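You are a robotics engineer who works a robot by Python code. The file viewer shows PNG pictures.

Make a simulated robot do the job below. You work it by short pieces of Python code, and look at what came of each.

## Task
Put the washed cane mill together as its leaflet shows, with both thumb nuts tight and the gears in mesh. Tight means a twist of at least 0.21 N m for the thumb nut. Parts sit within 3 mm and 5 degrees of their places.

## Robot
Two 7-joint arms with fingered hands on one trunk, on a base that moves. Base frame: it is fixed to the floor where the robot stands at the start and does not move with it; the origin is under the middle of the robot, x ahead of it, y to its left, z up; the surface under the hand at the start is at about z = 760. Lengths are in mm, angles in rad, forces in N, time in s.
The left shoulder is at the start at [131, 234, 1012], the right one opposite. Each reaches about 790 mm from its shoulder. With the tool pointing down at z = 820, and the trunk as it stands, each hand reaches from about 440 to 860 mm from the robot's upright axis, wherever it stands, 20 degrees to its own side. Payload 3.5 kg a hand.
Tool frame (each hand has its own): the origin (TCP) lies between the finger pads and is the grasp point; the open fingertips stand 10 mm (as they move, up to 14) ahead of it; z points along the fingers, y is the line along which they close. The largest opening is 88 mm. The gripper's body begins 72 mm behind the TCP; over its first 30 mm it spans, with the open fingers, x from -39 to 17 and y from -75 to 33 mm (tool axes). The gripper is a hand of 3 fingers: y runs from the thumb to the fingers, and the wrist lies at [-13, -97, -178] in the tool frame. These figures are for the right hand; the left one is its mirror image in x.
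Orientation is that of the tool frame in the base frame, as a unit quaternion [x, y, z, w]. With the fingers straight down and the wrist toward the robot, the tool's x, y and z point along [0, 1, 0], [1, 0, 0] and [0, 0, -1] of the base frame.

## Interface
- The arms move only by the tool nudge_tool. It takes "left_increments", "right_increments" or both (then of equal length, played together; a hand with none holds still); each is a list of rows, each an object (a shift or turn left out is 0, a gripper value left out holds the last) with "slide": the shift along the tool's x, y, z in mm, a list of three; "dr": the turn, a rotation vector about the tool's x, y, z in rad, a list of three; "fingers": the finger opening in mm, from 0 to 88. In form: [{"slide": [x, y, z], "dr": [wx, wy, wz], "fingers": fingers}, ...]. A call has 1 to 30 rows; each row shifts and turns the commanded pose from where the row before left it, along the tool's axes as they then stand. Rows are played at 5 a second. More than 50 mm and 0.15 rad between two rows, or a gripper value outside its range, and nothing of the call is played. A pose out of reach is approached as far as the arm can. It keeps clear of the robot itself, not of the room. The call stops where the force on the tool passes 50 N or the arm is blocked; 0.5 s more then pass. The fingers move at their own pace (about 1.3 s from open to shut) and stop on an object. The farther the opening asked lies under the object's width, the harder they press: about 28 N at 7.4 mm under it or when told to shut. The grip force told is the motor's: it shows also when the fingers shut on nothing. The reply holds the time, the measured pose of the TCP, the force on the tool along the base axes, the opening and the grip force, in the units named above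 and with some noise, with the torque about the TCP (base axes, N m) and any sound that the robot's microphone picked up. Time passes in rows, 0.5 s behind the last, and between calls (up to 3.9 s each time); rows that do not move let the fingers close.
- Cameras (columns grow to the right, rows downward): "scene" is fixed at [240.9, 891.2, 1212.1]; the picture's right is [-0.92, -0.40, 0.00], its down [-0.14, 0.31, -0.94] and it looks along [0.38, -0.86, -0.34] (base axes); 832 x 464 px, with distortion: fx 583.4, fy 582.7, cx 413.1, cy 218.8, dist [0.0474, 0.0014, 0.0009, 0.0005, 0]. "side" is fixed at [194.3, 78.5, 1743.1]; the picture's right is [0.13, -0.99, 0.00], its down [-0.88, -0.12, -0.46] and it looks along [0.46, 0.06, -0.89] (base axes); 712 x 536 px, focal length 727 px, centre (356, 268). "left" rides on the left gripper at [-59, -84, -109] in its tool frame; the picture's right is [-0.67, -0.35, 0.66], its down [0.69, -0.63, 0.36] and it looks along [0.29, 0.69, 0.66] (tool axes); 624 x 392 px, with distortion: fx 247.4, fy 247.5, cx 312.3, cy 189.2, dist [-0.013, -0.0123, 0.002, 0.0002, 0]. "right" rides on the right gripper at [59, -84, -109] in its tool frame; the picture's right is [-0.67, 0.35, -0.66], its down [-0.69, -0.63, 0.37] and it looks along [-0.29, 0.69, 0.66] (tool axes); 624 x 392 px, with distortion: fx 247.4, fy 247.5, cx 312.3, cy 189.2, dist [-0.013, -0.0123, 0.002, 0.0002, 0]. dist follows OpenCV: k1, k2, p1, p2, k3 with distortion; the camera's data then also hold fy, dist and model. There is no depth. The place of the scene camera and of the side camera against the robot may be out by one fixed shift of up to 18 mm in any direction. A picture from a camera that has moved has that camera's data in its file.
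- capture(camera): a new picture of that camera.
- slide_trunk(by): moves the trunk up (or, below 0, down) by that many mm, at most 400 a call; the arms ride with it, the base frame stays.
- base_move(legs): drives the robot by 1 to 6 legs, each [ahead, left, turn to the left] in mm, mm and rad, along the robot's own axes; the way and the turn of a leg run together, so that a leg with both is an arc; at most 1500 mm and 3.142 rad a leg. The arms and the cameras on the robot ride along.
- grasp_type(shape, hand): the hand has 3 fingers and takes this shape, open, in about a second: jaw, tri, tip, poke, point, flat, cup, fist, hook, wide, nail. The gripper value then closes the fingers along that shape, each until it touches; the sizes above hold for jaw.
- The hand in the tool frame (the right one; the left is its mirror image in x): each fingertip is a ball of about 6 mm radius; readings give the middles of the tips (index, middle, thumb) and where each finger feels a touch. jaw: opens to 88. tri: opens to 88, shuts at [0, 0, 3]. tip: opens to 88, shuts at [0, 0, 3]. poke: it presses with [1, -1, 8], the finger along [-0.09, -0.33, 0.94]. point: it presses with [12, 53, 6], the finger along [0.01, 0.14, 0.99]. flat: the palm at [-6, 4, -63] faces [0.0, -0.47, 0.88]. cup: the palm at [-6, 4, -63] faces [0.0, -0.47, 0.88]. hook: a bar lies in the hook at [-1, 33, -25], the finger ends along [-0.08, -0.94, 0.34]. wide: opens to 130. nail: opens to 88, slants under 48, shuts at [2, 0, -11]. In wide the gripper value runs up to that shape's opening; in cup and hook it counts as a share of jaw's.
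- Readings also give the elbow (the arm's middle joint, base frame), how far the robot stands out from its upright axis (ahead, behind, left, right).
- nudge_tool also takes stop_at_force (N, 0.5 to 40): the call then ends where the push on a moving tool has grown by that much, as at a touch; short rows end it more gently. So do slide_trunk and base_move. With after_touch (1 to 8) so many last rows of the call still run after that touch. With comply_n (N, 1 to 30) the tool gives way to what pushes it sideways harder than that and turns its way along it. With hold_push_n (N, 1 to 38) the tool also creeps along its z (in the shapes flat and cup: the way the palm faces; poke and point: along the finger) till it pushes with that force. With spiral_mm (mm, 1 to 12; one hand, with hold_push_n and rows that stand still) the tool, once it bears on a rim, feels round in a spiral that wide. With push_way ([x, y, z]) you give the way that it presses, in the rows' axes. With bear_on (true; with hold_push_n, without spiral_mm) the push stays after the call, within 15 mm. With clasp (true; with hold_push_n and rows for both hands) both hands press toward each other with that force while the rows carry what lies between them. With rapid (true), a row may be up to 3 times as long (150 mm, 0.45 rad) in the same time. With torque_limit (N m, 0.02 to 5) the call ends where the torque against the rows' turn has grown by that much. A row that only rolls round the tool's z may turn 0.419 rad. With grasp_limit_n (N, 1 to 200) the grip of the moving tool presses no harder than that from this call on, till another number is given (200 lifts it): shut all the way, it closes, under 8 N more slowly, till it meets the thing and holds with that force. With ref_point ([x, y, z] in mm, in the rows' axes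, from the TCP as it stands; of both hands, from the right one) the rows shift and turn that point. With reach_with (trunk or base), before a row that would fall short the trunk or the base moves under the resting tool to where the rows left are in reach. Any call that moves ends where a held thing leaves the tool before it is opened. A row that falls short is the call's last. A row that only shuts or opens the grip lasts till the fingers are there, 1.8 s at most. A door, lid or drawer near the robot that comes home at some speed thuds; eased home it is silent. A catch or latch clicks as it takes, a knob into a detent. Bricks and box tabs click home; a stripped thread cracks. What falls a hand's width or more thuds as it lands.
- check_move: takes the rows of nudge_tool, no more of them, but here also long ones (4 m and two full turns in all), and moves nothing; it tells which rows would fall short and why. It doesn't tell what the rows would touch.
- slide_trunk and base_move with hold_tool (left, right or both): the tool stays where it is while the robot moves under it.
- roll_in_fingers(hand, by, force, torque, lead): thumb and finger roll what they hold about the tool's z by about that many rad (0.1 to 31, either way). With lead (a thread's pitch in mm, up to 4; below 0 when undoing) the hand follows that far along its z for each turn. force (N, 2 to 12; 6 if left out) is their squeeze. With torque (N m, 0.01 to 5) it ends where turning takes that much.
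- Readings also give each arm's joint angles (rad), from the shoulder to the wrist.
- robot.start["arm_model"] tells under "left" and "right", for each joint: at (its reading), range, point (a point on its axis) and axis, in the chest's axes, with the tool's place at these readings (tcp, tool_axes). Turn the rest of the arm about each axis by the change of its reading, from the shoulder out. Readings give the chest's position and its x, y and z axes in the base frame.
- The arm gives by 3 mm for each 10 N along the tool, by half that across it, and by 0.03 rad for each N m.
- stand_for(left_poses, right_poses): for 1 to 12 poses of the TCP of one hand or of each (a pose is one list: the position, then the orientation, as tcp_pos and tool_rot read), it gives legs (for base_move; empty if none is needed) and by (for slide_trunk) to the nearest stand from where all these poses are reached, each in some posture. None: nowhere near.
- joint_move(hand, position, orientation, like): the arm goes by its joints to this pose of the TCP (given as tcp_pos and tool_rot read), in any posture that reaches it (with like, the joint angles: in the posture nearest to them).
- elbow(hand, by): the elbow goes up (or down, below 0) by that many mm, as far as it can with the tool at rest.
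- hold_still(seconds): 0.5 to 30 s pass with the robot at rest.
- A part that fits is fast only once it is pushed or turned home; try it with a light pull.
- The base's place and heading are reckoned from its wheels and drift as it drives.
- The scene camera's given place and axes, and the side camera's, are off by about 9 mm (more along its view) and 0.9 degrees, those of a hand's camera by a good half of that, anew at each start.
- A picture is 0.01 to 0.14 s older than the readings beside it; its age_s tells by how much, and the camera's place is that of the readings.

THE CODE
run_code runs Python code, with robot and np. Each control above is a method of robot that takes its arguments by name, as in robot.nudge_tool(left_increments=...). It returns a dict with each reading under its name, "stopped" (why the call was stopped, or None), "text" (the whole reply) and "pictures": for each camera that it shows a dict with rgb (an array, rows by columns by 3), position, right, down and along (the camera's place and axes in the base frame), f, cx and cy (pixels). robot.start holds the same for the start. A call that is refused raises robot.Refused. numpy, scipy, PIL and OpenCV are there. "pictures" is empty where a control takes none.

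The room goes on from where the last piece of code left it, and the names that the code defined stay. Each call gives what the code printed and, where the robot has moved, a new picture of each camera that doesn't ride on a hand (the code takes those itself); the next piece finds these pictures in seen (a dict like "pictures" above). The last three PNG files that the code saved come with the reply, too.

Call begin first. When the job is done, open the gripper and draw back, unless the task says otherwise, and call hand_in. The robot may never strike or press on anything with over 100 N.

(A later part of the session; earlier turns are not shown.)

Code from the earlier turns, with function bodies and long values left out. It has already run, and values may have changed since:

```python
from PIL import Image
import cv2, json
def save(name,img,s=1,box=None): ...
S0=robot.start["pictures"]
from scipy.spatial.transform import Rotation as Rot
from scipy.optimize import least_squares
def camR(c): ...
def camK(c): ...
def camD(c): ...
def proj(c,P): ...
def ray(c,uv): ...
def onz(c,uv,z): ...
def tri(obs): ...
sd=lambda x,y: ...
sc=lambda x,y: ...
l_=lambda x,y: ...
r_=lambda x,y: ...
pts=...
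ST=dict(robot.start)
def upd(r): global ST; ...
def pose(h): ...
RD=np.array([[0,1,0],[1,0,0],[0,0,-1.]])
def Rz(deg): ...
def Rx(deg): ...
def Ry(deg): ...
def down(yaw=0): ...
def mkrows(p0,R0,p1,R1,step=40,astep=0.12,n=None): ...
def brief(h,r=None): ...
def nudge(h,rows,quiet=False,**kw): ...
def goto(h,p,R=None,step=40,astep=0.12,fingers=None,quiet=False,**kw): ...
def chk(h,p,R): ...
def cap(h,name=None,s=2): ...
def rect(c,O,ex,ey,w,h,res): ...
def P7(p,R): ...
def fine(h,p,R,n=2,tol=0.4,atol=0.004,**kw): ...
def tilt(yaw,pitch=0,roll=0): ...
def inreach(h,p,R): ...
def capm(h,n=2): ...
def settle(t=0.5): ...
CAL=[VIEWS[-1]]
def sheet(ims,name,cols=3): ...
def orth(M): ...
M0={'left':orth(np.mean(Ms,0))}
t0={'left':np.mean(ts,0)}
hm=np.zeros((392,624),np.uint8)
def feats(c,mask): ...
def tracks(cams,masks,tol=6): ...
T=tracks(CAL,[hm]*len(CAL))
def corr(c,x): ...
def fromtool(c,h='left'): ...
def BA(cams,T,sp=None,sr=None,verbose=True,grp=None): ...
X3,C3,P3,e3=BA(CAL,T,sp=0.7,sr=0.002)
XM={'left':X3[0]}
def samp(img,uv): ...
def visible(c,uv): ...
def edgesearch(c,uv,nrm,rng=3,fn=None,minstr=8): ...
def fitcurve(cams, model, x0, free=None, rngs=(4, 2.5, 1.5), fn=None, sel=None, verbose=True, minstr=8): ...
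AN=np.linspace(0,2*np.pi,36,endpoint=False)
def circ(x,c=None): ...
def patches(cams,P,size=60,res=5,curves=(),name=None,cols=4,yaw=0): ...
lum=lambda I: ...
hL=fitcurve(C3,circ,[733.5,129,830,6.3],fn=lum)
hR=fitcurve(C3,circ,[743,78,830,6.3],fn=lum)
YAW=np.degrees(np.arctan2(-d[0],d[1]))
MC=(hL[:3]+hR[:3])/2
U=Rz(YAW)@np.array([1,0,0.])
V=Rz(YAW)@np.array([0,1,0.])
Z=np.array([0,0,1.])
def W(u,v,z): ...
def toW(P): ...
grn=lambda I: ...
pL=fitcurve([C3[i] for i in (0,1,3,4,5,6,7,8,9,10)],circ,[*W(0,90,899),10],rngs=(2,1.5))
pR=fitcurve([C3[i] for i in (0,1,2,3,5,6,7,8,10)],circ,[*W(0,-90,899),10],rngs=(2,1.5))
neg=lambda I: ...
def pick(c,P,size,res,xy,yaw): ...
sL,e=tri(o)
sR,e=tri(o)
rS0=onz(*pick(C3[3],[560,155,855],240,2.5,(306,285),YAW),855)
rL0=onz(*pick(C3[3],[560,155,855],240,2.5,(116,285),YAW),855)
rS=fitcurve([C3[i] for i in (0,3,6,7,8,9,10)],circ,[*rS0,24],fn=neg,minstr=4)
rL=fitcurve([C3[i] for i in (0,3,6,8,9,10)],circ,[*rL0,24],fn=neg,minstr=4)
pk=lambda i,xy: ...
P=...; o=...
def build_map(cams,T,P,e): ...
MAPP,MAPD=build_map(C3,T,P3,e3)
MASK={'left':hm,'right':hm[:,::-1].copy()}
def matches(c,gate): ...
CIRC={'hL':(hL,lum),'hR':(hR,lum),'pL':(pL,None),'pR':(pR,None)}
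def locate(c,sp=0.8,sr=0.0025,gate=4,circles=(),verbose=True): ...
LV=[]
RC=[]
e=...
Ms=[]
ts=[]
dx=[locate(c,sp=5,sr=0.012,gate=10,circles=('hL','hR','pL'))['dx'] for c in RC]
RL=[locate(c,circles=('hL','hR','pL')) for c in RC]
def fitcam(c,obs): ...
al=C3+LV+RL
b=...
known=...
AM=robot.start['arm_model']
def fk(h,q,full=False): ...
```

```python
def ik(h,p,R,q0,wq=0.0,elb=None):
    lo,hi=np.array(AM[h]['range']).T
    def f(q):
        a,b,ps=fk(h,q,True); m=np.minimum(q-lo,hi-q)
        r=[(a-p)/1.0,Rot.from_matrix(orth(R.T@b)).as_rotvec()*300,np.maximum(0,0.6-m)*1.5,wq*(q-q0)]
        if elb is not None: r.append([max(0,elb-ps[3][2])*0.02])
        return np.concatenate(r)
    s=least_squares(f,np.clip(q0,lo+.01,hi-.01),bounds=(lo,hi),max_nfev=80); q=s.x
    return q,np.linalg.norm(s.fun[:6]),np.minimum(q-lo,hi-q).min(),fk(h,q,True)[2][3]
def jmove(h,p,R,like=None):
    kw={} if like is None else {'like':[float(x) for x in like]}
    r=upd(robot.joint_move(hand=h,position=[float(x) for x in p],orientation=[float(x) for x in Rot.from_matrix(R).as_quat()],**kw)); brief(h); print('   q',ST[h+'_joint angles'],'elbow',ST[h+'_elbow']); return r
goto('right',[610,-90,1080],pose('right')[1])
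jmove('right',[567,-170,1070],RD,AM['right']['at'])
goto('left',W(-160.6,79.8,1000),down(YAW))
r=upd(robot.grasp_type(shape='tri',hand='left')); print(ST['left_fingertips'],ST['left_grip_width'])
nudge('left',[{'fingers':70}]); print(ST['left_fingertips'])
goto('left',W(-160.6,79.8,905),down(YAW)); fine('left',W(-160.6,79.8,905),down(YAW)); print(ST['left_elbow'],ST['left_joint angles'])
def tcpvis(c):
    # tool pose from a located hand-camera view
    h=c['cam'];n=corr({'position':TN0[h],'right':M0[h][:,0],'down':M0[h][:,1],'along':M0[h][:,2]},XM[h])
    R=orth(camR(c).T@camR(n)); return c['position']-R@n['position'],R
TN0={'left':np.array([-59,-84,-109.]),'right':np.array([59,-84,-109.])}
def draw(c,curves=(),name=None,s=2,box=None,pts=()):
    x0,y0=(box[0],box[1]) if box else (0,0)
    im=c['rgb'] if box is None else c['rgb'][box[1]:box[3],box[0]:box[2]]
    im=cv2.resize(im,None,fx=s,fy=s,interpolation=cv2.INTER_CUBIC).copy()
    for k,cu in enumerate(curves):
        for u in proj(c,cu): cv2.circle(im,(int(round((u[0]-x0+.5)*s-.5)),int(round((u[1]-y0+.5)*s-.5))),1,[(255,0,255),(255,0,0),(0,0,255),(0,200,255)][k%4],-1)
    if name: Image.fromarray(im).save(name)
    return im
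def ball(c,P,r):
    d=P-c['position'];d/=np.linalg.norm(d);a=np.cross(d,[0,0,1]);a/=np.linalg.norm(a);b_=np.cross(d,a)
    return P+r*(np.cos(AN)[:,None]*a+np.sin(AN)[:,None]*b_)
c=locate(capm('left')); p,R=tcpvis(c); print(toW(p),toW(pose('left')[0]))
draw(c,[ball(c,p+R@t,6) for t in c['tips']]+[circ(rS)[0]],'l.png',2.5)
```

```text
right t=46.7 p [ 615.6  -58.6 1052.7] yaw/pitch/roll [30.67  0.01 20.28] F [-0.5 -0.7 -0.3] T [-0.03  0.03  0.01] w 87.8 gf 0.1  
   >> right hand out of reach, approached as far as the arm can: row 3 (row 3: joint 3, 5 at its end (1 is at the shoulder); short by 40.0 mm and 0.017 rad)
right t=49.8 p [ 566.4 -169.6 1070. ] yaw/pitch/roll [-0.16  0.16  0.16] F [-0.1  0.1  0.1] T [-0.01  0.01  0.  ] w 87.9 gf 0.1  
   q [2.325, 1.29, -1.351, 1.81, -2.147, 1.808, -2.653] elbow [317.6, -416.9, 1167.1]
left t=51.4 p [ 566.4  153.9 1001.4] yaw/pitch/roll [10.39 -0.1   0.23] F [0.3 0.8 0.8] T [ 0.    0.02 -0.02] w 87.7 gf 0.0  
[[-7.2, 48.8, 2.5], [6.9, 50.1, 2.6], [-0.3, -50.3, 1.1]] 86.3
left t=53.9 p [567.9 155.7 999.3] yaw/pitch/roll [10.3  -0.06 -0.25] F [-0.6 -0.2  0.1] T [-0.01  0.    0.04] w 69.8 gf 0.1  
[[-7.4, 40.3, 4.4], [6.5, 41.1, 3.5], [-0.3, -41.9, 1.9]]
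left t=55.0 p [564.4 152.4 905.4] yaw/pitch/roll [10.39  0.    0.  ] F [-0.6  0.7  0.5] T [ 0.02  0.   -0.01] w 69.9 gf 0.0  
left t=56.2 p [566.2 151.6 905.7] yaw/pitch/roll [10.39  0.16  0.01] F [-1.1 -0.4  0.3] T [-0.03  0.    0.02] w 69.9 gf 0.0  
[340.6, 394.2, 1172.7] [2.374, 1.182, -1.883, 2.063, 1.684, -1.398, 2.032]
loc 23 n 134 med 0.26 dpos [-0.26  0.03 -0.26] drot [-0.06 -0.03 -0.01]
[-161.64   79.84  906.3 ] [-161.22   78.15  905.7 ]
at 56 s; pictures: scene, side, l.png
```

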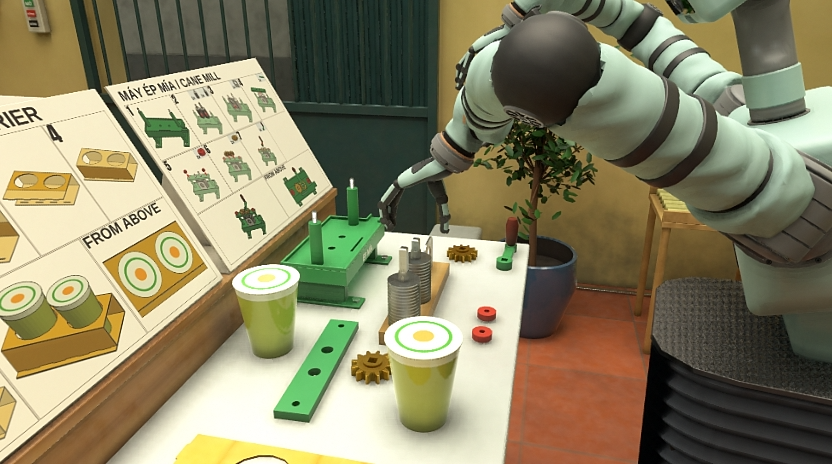

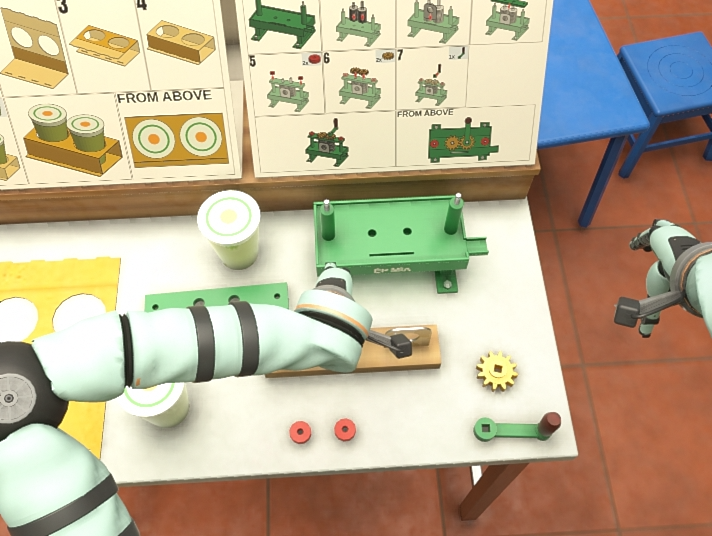

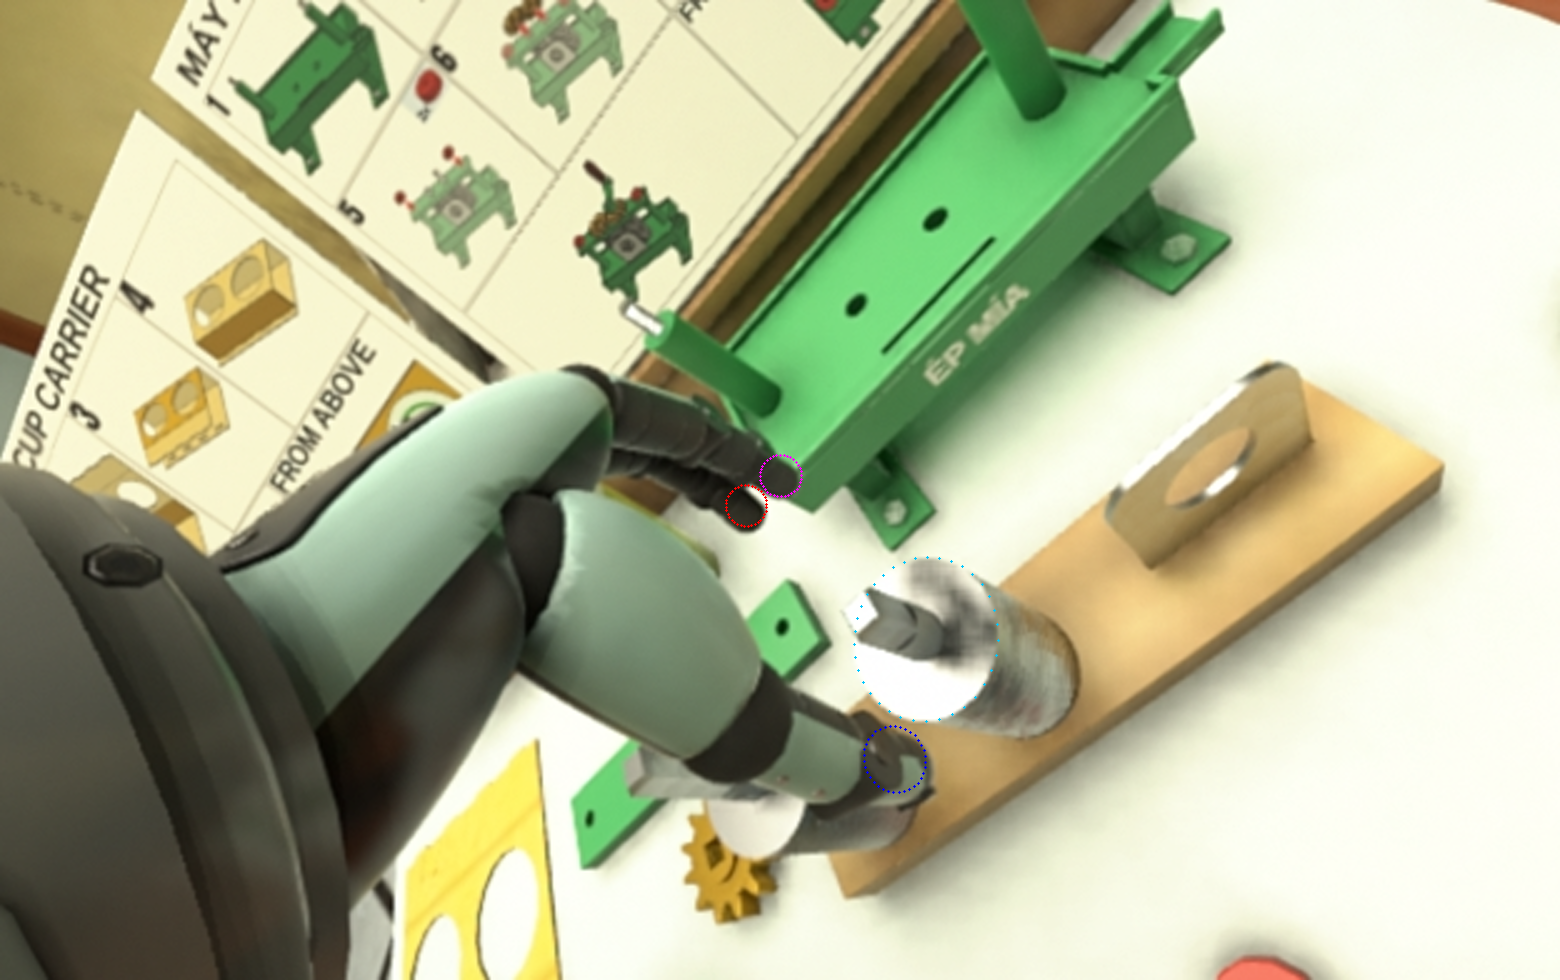

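```python
def dW(h,d,n=1,extra=0,**kw):
    R=pose(h)[1]; v=R.T@(d[0]*U+d[1]*V+d[2]*Z)/n
    return nudge(h,[{'slide':[float(x) for x in v]} for i in range(n)]+[{}]*extra,**kw)
def rep(tag=''):
    c0=capm('left',1);c=locate(c0,verbose=False); cn=corr(c0,XM['left']); print(tag,'read',toW(pose('left')[0]),'camread',toW(tcpvis(cn)[0]),'vis',toW(tcpvis(c)[0]),ST['left_joint angles']);return c
for i in range(2): settle(); rep('hold')
for d in [(0,0,0),(0,1,0),(0,1,0),(0,1,0),(0,-1,0),(0,-1,0),(0,-1,0),(1,0,0),(1,0,0),(-1,0,0),(-1,0,0)]:
    dW('left',d,quiet=True); rep(d)
```

```text
hold read [-160.88   78.39  905.8 ] camread [-160.93   79.88  906.78] vis [-161.2    80.19  906.22] [2.374, 1.182, -1.883, 2.063, 1.684, -1.4, 2.032]
hold read [-160.68   78.36  905.7 ] camread [-160.76   79.86  906.67] vis [-161.18   80.04  906.33] [2.374, 1.182, -1.883, 2.063, 1.684, -1.4, 2.032]
(0, 0, 0) read [-160.68   78.36  905.7 ] camread [-160.75   79.85  906.67] vis [-161.17   80.12  906.21] [2.374, 1.182, -1.883, 2.063, 1.684, -1.4, 2.032]
(0, 1, 0) read [-160.56   78.44  906.7 ] camread [-160.56   81.21  906.61] vis [-161.13   80.56  906.33] [2.374, 1.183, -1.883, 2.065, 1.686, -1.4, 2.03]
(0, 1, 0) read [-161.03   81.98  905.7 ] camread [-160.67   82.27  906.99] vis [-160.53   82.28  906.6 ] [2.374, 1.189, -1.883, 2.065, 1.684, -1.398, 2.026]
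(0, 1, 0) read [-161.05   81.88  905.7 ] camread [-160.65   82.28  906.92] vis [-160.49   82.27  906.44] [2.374, 1.189, -1.883, 2.065, 1.684, -1.398, 2.026]
(0, -1, 0) read [-161.05   81.88  905.7 ] camread [-160.66   82.19  906.93] vis [-160.6    82.22  906.55] [2.374, 1.189, -1.883, 2.065, 1.684, -1.398, 2.026]
(0, -1, 0) read [-160.58   79.46  906.  ] camread [-160.97   80.58  905.82] vis [-161.02   80.62  906.74] [2.374, 1.185, -1.881, 2.065, 1.686, -1.4, 2.028]
(0, -1, 0) read [-161.16   77.94  906.7 ] camread [-160.78   80.06  907.49] vis [-160.67   79.68  906.76] [2.375, 1.18, -1.881, 2.059, 1.688, -1.401, 2.03]
(1, 0, 0) read [-158.91   78.03  906.9 ] camread [-158.9    80.34  907.13] vis [-159.95   79.74  906.72] [2.374, 1.18, -1.881, 2.058, 1.688, -1.4, 2.028]
(1, 0, 0) read [-158.94   77.84  907.  ] camread [-158.73   80.02  907.42] vis [-158.74   79.63  907.23] [2.372, 1.18, -1.88, 2.053, 1.688, -1.398, 2.023]
(-1, 0, 0) read [-159.83   78.    905.6 ] camread [-160.49   78.83  906.59] vis [-159.94   79.63  906.49] [2.372, 1.18, -1.88, 2.058, 1.686, -1.4, 2.028]
(-1, 0, 0) read [-161.06   79.04  907.6 ] camread [-160.2    78.57  907.08] vis [-160.98   79.59  907.02] [2.374, 1.182, -1.881, 2.063, 1.688, -1.401, 2.03]
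at 62 s; pictures: scene, side
```

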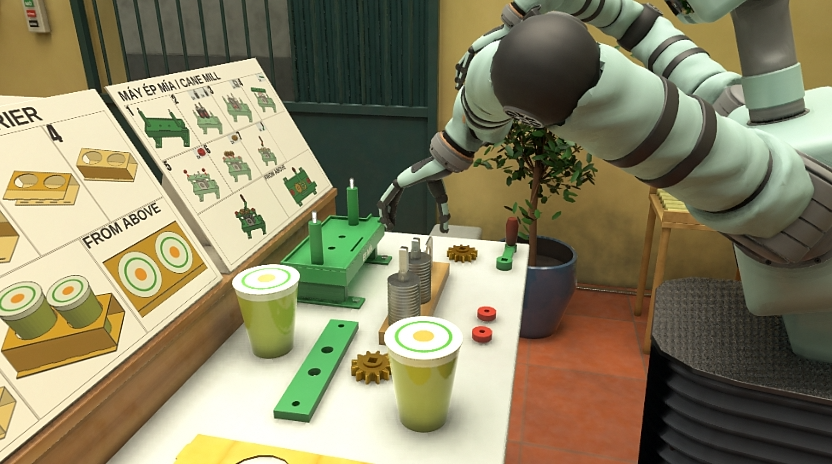

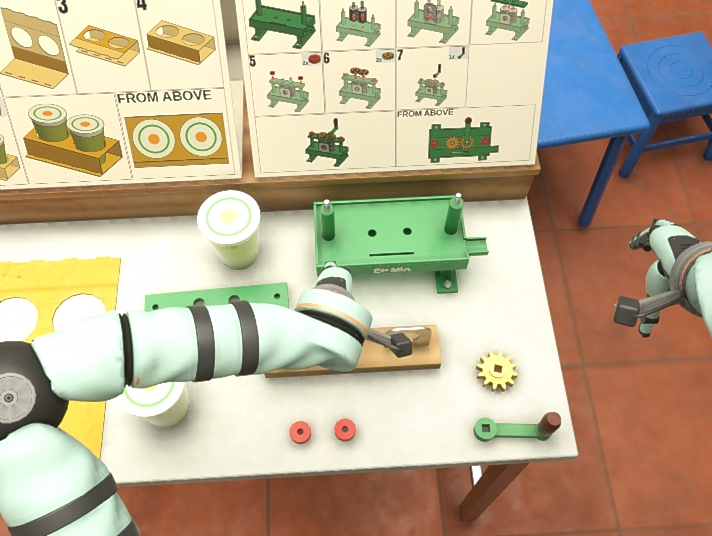

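```python
def look(h='left',circles=(),n=2,verbose=False):
    c=locate(capm(h,n),circles=circles,verbose=verbose); c['tv']=tcpvis(c); return c
def eul(R): return Rot.from_matrix(R@down(YAW).T).as_rotvec()@np.array([U,V,Z]).T*57.296
def vfine(h,p,R,n=3,tol=0.45,atol=0.25,circles=(),**kw):
    for i in range(n+1):
        c=look(h,circles);p0,R0=c['tv']
        if i==n or (np.linalg.norm(p0-p)<tol and np.degrees(Rot.from_matrix(R0.T@R).magnitude())<atol): break
        r=nudge(h,mkrows(p0,R0,np.array(p,float),R),quiet=True,**kw)
        if r['stopped']: print('STOP',r['stopped']); c=look(h,circles); break
    print('vis',toW(c['tv'][0]),'rot(u,v,z)',eul(c['tv'][1]),'read',toW(pose(h)[0]),'F',ST[h+'_ft_force']); return c
c=vfine('left',W(-160.6,79.8,900),down(YAW))
dW('left',(0,0,-60),n=12,stop_at_force=4)
c=vfine('left',W(-160.6,79.8,840),down(YAW),stop_at_force=4)
p,R=c['tv'];draw(c,[ball(c,p+R@t,6) for t in c['tips']]+[circ(rS)[0]],'l.png',2.5)
```

```text
vis [-161.1    79.43  900.12] rot(u,v,z) [-0.02  0.16  0.05] read [-159.76   78.39  899.3 ] F [-0.4, -0.1, -0.9]
left t=66.5 p [566.4 151.8 840.4] yaw/pitch/roll [10.39  0.07  0.09] F [-0.9  0.5  0.1] T [ 0.02 -0.01  0.01] w 69.9 gf 0.1  
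vis [-160.58   80.09  839.43] rot(u,v,z) [ 0.15 -0.23  0.04] read [-159.98   78.84  839.5 ] F [0.2, 0.2, 0.8]
at 68 s; pictures: scene, side, l.png
```

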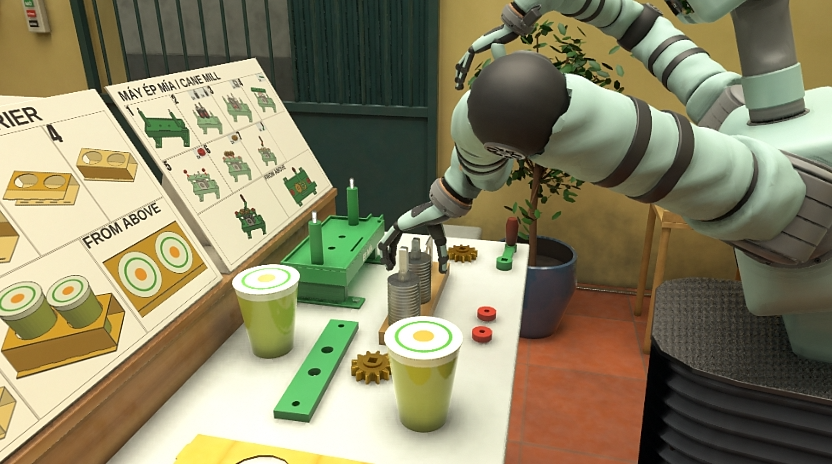

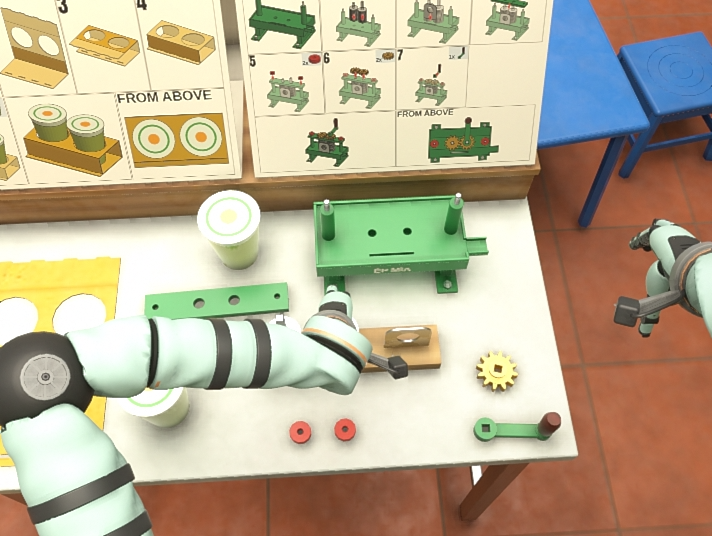

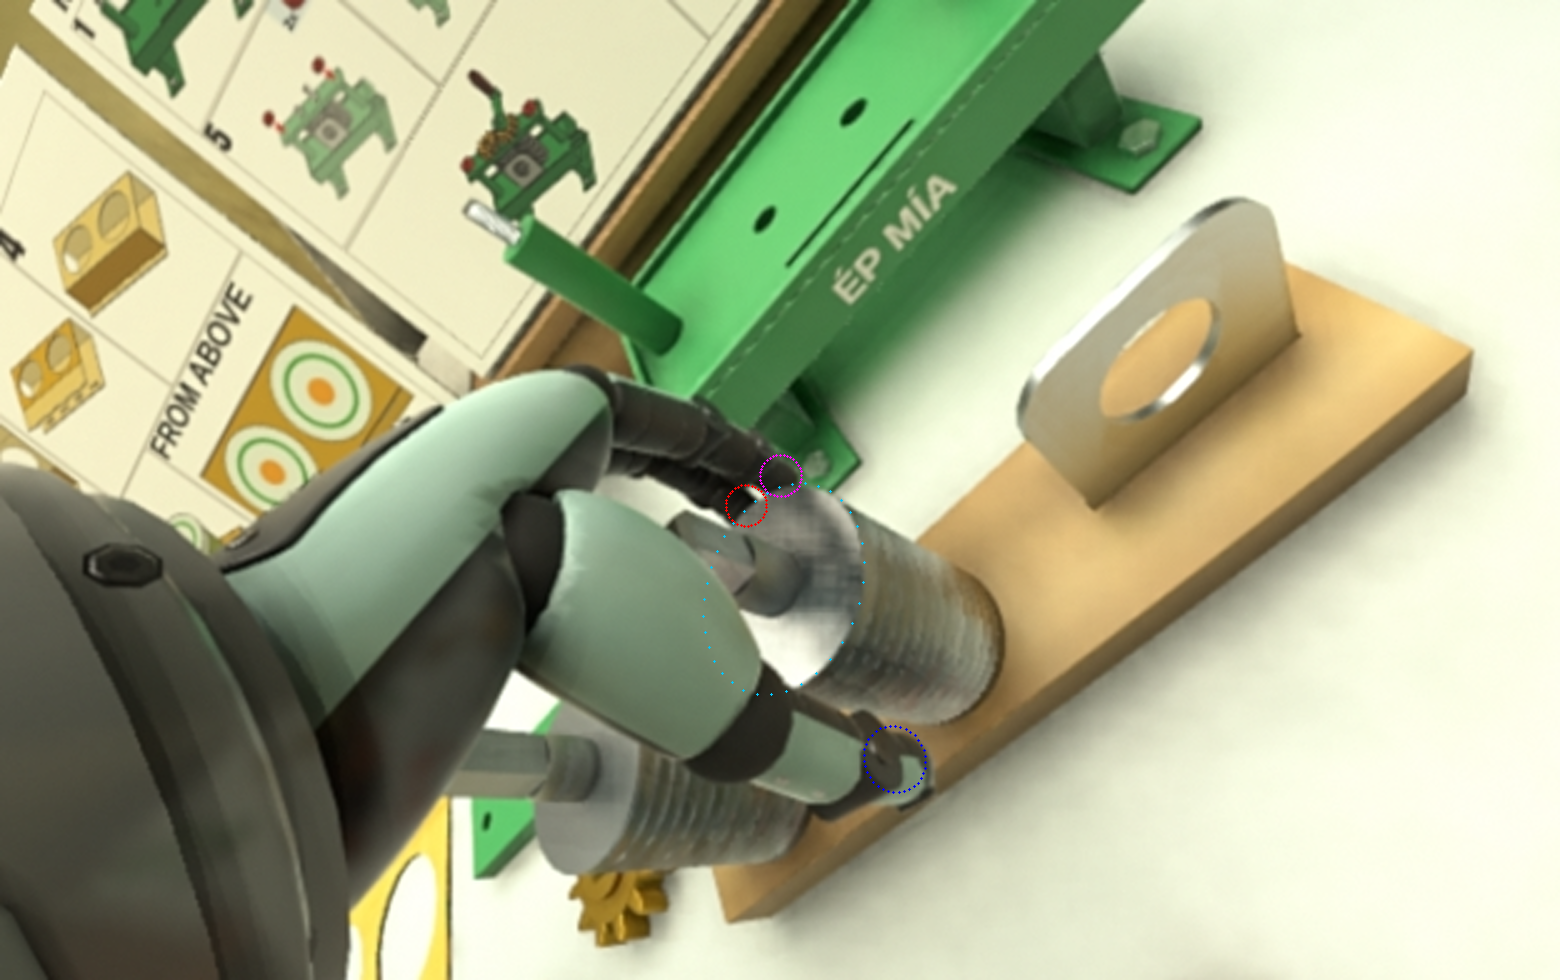

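```python
cpre=c
nudge('left',[{'fingers':54},{}],quiet=True)
r=nudge('left',[{'fingers':46},{},{'fingers':36},{},{}]); print(r['text'])
cg=look(); print(toW(cg['tv'][0]),eul(cg['tv'][1]))
dW('left',(0,0,8),n=4,extra=3); print(ST['left_mean force'],ST['left_fingertips'])
c=look(); print(toW(c['tv'][0]),eul(c['tv'][1]))
sheet([draw(cg,[circ(rS)[0]],s=4,box=(230,140,450,340)),draw(c,[circ(rS)[0]],s=4,box=(230,140,450,340))],'l.png',2)
```

```text
left t=71.6 p [567.3 152.8 839.4] yaw/pitch/roll [10.39 -0.25  0.06] F [-0.8  1.1  0.4] T [0.   0.03 0.02] w 40.7 gf 12.7  
time_s: 71.6
left_tcp_pos: [567.3, 152.8, 839.4]
left_tool_rot: [0.64, 0.768, 0.002, 0.001]
left_ft_force: [-0.8, 1.1, 0.4]
left_mean force: [-0.42, 0.57, -0.03]
left_torque: [0.0, 0.03, 0.02]
left_grip_width: 40.7
left_finger_force: 12.7
left_shape: tri
left_fingertips: [[-7.4, 27.7, 3.1], [7.0, 27.5, 3.0], [0.9, -27.0, 1.1]]
left_touch: [[-6.9, 24.4, 4.0], [6.2, 24.1, 2.8], [-0.1, -22.5, 3.3]]
left_joint angles: [2.225, 1.127, -1.913, 2.087, 1.47, -1.351, 2.159]
left_elbow: [361.1, 385.5, 1142.0]
right_tcp_pos: [567.5, -170.1, 1070.3]
right_tool_rot: [0.708, 0.706, 0.0, -0.002]
right_ft_force: [0.9, -0.1, -0.6]
right_mean force: [-0.22, -0.04, -0.12]
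right_torque: [-0.03, 0.01, -0.02]
right_grip_width: 87.9
right_finger_force: 0.0
right_shape: jaw
right_fingertips: [[5.6, 49.1, 2.2], [-9.0, 50.4, 2.7], [-0.2, -50.4, 1.3]]
right_joint angles: [2.314, 1.29, -1.351, 1.815, -2.149, 1.801, -2.644]
right_elbow: [316.7, -415.5, 1169.8]
left joints allow a turn about the tool's z of: [2.443, -1.396]
trunk travel left (down, up): [-100.0, 355.0]
robot x, y, heading: [-1.3, -1.0, 0.001]
stands out: [631.0, 240.0, 461.0, 483.0]
chest position: [70.7, -0.0, 1011.7]
chest axes: [[0.9464, 0.0, -0.323], [0.0, 1.0, 0.0], [0.323, 0.0, 0.9464]]
[-160.33   80.21  839.31] [ 0.13 -0.22  0.11]
left t=73.3 p [568.3 154.5 844.9] yaw/pitch/roll [10.39 -0.25  0.06] F [-0.5  0.1 -7. ] T [ 0.02  0.   -0.03] w 39.3 gf 12.1  
[-0.5, 0.37, -7.16] [[-6.6, 28.3, 3.7], [8.6, 25.5, 3.0], [0.7, -28.1, 2.5]]
[-160.52   81.18  845.87] [ 0.12 -0.16  0.09]
at 73 s; pictures: scene, side, l.png
```

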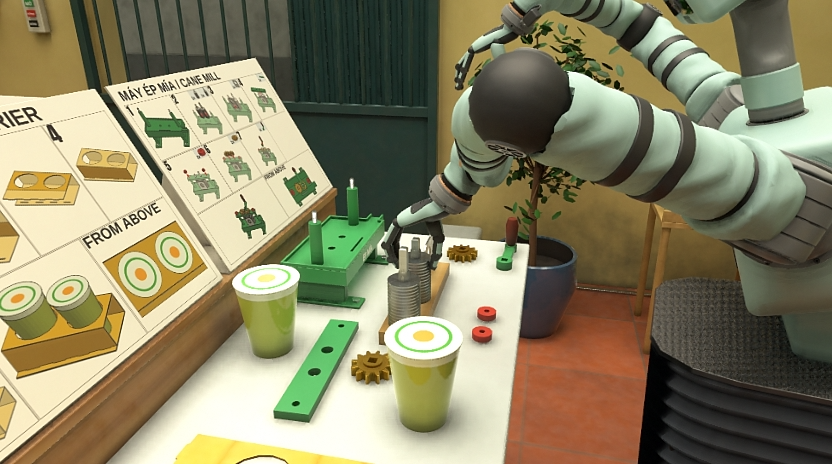

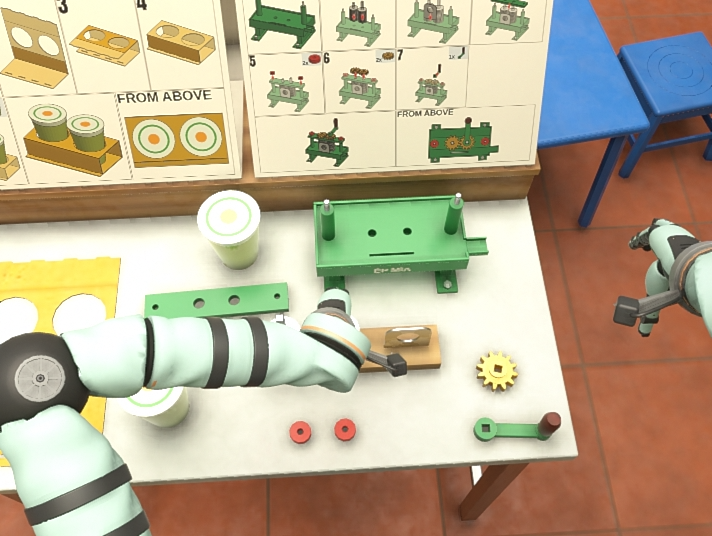

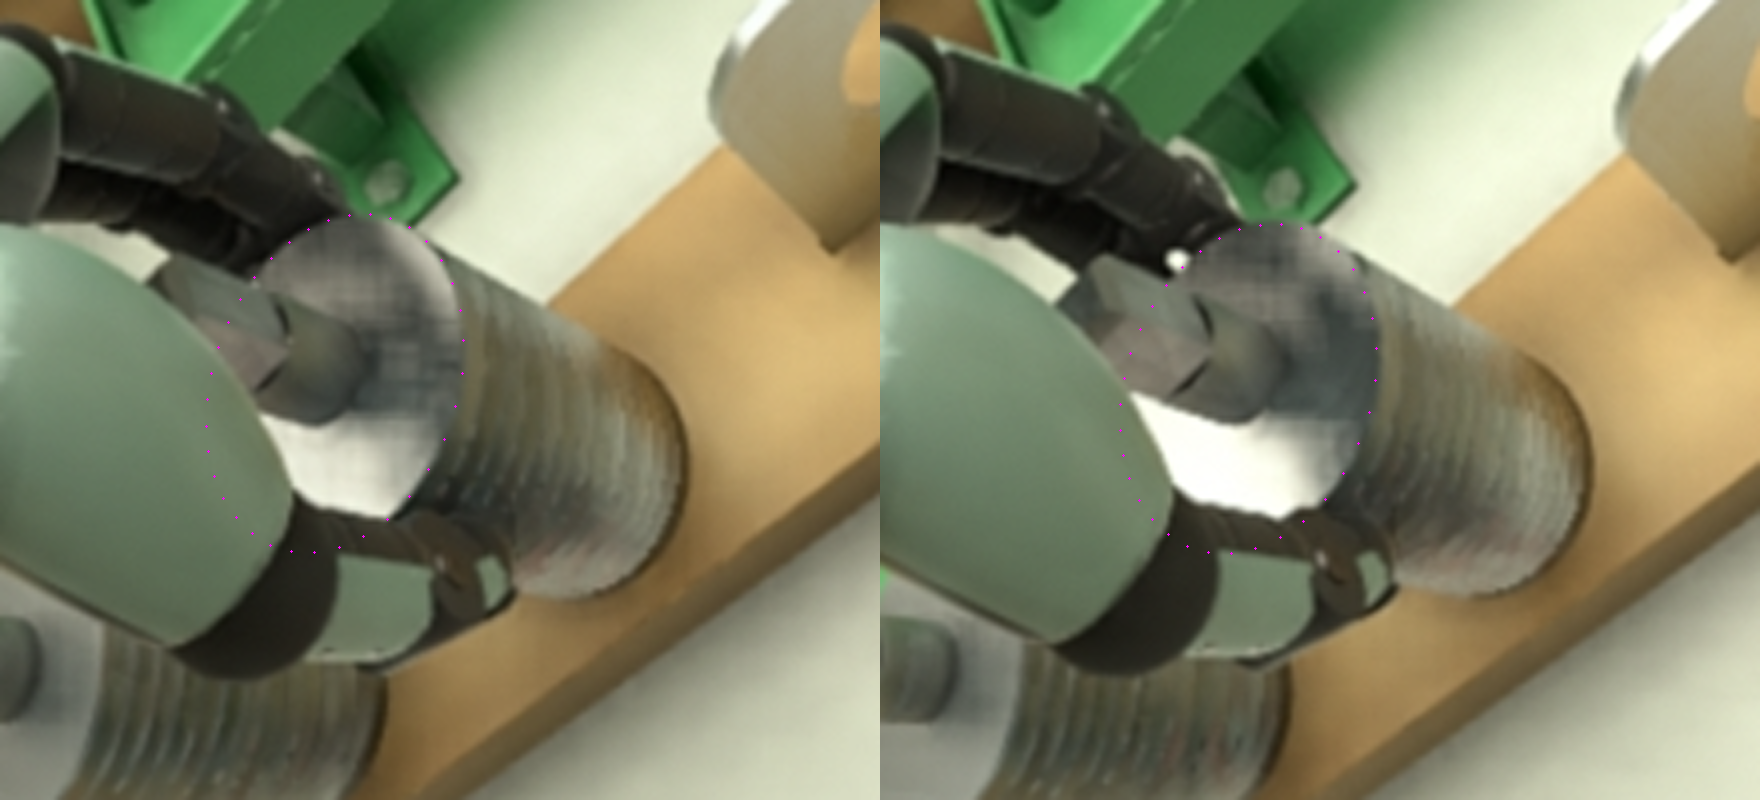

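```python
dW('left',(0,0,-6),n=3,quiet=True)
nudge('left',[{'fingers':64},{}],quiet=True)
dW('left',(0,0,-7),n=3,stop_at_force=4)
c=vfine('left',W(-160.6,79.8,833),down(YAW),stop_at_force=4)
nudge('left',[{'fingers':50},{}],quiet=True)
r=nudge('left',[{'fingers':0},{},{},{}]); print(ST['left_fingertips'],ST['left_touch'])
cg=look(); print(toW(cg['tv'][0]),eul(cg['tv'][1]))
dW('left',(0,0,8),n=4,extra=3); print(ST['left_mean force'],ST['left_fingertips'])
c=look(); print(toW(c['tv'][0]),eul(c['tv'][1]))
sheet([draw(cg,[circ(rS)[0]],s=4,box=(230,140,450,340)),draw(c,[circ(rS)[0]],s=4,box=(230,140,450,340))],'l.png',2)
```

```text
left t=77.3 p [566.6 153.3 834.3] yaw/pitch/roll [10.14 -0.25  0.06] F [-0.1 -0.3 -0.7] T [-0.03 -0.01 -0.02] w 64.2 gf 0.2  
vis [-161.04   80.15  833.14] rot(u,v,z) [ 0.1  -0.09  0.31] read [-162.12   78.82  833.2 ] F [0.0, 0.2, 0.1]
left t=81.8 p [566.9 152.6 831.7] yaw/pitch/roll [10.87 -0.09  0.07] F [0.5 2.5 0.5] T [ 0.   -0.02  0.05] w 34.9 gf 27.9  
[[-7.6, 27.9, 3.1], [7.4, 26.7, 3.8], [0.7, -25.0, 3.2]] [[-7.9, 25.7, 2.5], [5.9, 24.0, 3.4], [-0.6, -22.6, 3.6]]
[-160.93   80.35  832.92] [ 0.09 -0.01  0.47]
left t=83.2 p [567.1 152.9 836.5] yaw/pitch/roll [10.62 -0.09  0.07] F [  0.1   0.4 -10.3] T [ 0.04  0.03 -0.01] w 34.0 gf 28.1  
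[0.1, -0.41, -9.77] [[-9.1, 26.6, 4.5], [6.4, 25.7, 4.0], [-0.2, -25.9, 2.4]]
[-160.57   80.63  837.86] [0.19 0.03 0.38]
at 83 s; pictures: scene, side, l.png
```

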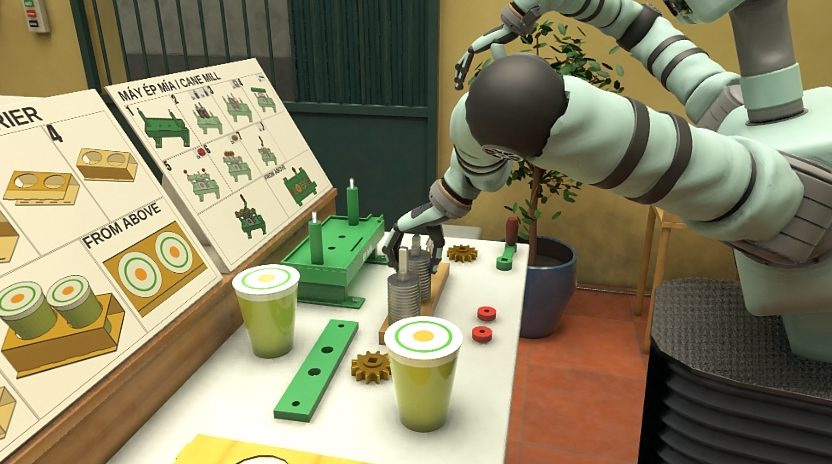

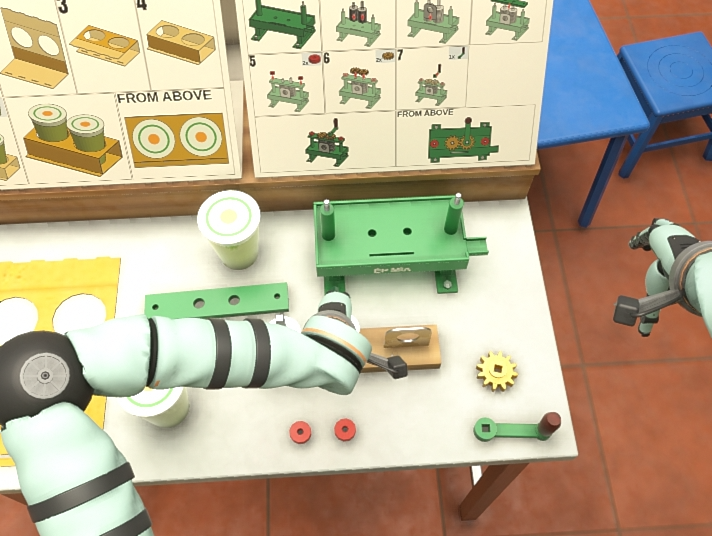

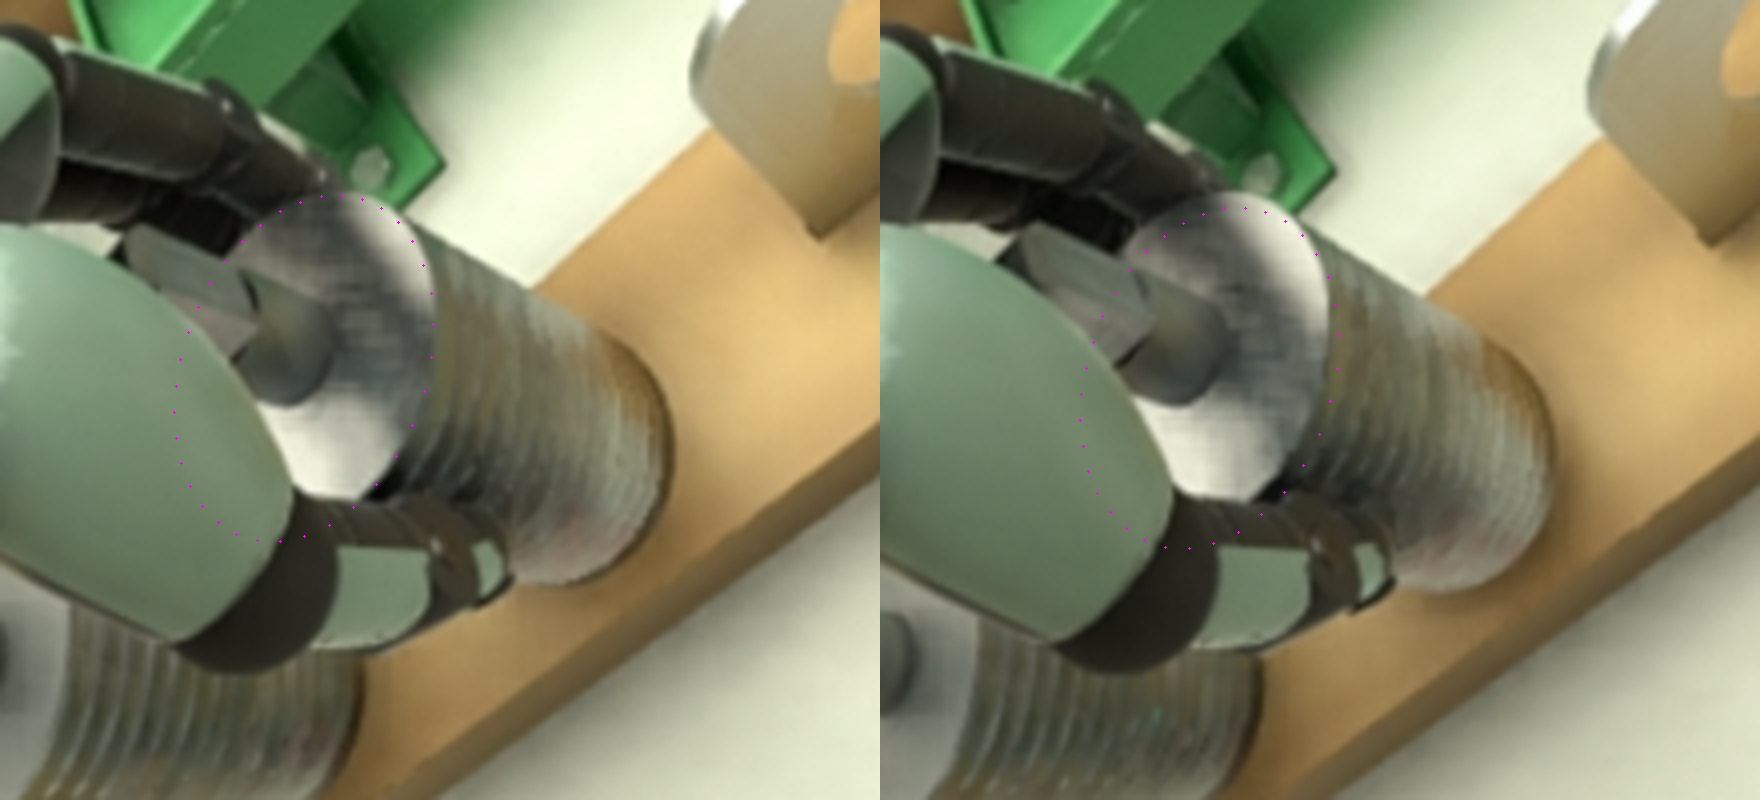

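```python
def handmask_now(poly):
    m=np.zeros((392,624),np.uint8); cv2.fillPoly(m,[np.array(poly)],255); return m
RR=24.0;RH=70.0
A2=np.linspace(0,2*np.pi,90,endpoint=False)
def axR(x): return Rot.from_rotvec(np.radians(x[3])*U+np.radians(x[4])*V).as_matrix()
def cyl(x,c):
    R=axR(x);a=R@Z;top=x[:3];r=x[5];H=x[6]
    d=c['position']-top; dp=d-a*(d@a);D=np.linalg.norm(dp);e1=dp/D;e2=np.cross(a,e1);th=np.arccos(r/D)
    def arc(cn,A): 
        N=np.cos(A)[:,None]*e1+np.sin(A)[:,None]*e2; return cn+r*N,N,np.cross(a,N)
    P,N,Tn=arc(top,A2); Pb,Nb,Tb=arc(top-H*a,np.linspace(-th,th,40)); out=[(P,N,Tn),(Pb,Nb,Tb)]
    for s in(1,-1):
        n=np.cos(th)*e1+s*np.sin(th)*e2; t=np.linspace(3,H-3,25)
        out.append((top+r*n-t[:,None]*a,np.tile(n,(25,1)),np.tile(a,(25,1))))
    return tuple(np.concatenate([o[k] for o in out]) for k in range(3))
mR=handmask_now([(0,180),(85,205),(165,152),(245,138),(300,165),(318,182),(292,200),(285,215),(306,258),(345,262),(362,282),(358,297),(320,312),(205,300),(145,360),(145,392),(0,392)])
def fitroller(c,x0,free=(0,1,2,3,4),rngs=(4,2,1.5),extra=()):
    cc=dict(c);cc['mask']=mR
    return fitcurve([cc]+list(extra),cyl,x0,free=list(free),rngs=rngs,verbose=False,minstr=5)
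def inhand(c,x):
    p,R=c['tv'];a=axR(x)@Z; return R.T@(x[:3]-p),R.T@(x[:3]-a*(RH+12)-p)
def show_r(c,x):
    a=axR(x)@Z; print('top',toW(x),'tilt',x[3:5],'pin',toW(x[:3]-a*(RH+12)),'inhand',*inhand(c,x))
xa=fitroller(cg,[*rS[:3],0,0,RR,RH]); show_r(cg,xa)
xb=fitroller(c,[*(rS[:3]+[0,0,4]),0,0,RR,RH]); show_r(c,xb)
settle(4); c2=look(); xc=fitroller(c2,xb); show_r(c2,xc)
dW('left',(0,0,30),n=10,extra=2); c3=look(); xd=fitroller(c3,xc+[0,0,30,0,0,0,0]); show_r(c3,xd)
sheet([draw(k,[cyl(x,k)[0]],s=4,box=(230,140,450,340)) for k,x in((cg,xa),(c3,xd))],'l.png',2)
```

```text
top [-160.18   78.94  851.15] tilt [ 0.54 -1.35] pin [-158.25   79.71  769.18] inhand [ -1.39   0.74 -18.23] [-0.76  2.66 63.75]
top [-161.08   77.96  855.79] tilt [ 1.47 -0.41] pin [-160.49   80.06  773.82] inhand [ -2.61  -0.54 -17.93] [-0.78  0.1  64.04]
top [-160.39   78.98  854.98] tilt [ 0.47 -0.07] pin [-160.28   79.64  772.98] inhand [ -1.73  -0.04 -17.31] [-1.3   0.12 64.69]
left t=88.4 p [567.4 152.6 848.8] yaw/pitch/roll [10.62 -0.09  0.07] F [0.3 0.2 0.7] T [ 0.01 -0.02  0.02] w 5.4 gf 0.1 STOP: stopped in row 4 (left hand): the held thing left the tool; the commanded pose is now the measured one
top [-156.7    80.37  880.86] tilt [-2.41  0.6 ] pin [-157.56   76.93  798.94] inhand [  0.49   3.96 -31.51] [-3.1   2.97 50.4 ]
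at 88 s; pictures: scene, side, l.png
```

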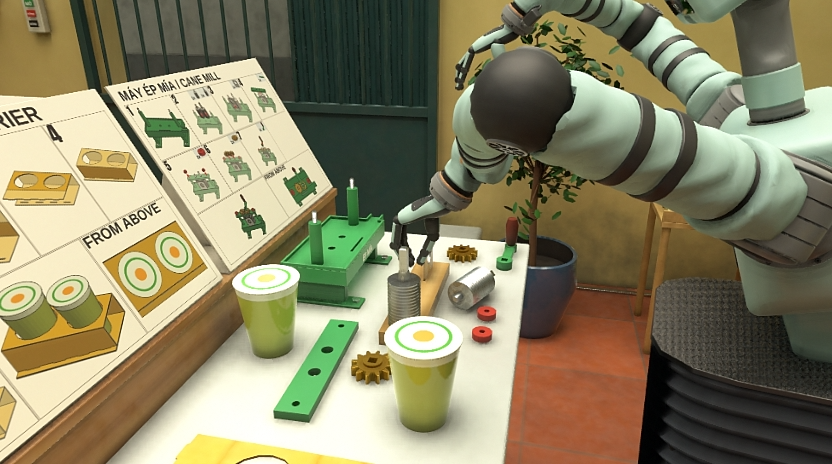

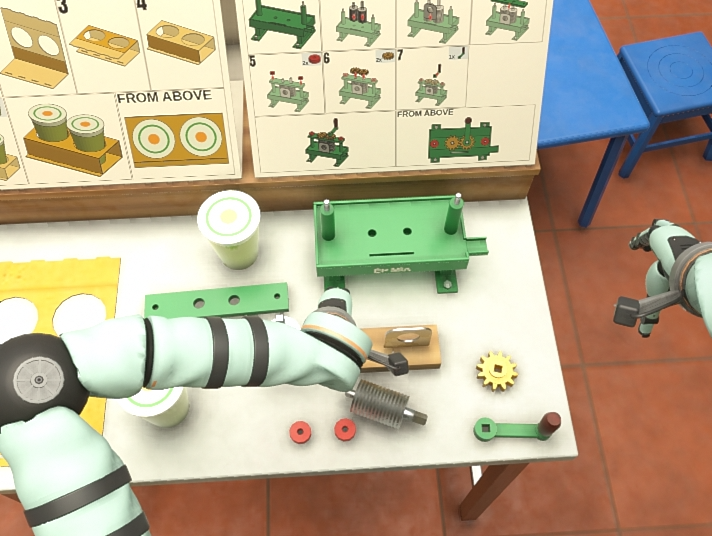

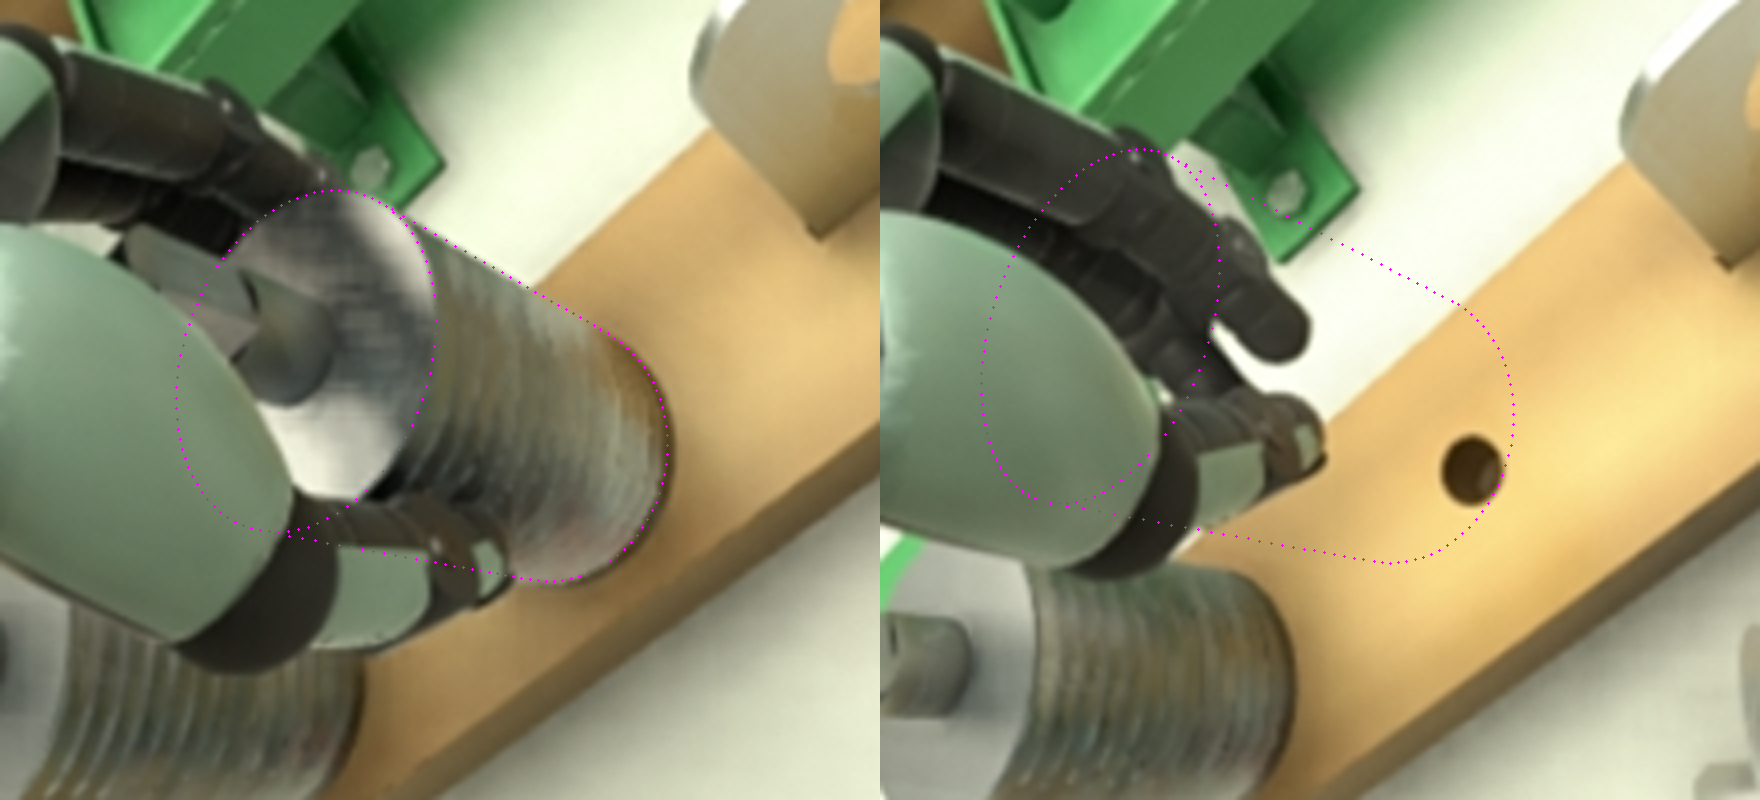

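```python
print(ST['text'][-600:])
nudge('left',[{'fingers':70}],quiet=True)
dW('left',(0,0,100),n=4)
a=capm('side');b_=capm('scene');c=look();settle(2);a2=capm('side')
sheet([draw(k,s=4,box=(250,300,480,480)) for k in (a,a2)],'a.png',2)
draw(c,name='l.png',s=2.5); draw(b_,name='b.png',s=6,box=(370,220,540,360))
```

```text
pe: jaw
right_fingertips: [[5.6, 49.1, 2.2], [-9.0, 50.4, 2.7], [-0.2, -50.4, 1.3]]
right_joint angles: [2.314, 1.29, -1.351, 1.815, -2.149, 1.801, -2.644]
right_elbow: [316.7, -415.5, 1169.8]
left joints allow a turn about the tool's z of: [2.443, -1.396]
trunk travel left (down, up): [-103.0, 351.0]
robot x, y, heading: [-1.3, -1.0, 0.001]
stands out: [631.0, 240.0, 462.0, 483.0]
chest position: [71.7, 0.4, 1012.1]
chest axes: [[0.9465, 0.0, -0.3228], [0.0, 1.0, 0.0], [0.3228, 0.0, 0.9465]]
stopped in row 4 (left hand): the held thing left the tool; the commanded pose is now the measured one
   >> heard: thud, thud, thud
left t=93.9 p [565.9 153.8 949.4] yaw/pitch/roll [10.62 -0.09  0.07] F [ 0.1  0.3 -0.1] T [-0.01 -0.02 -0.02] w 69.1 gf 0.1
at 96 s; pictures: scene, side, a.png, l.png, b.png
```

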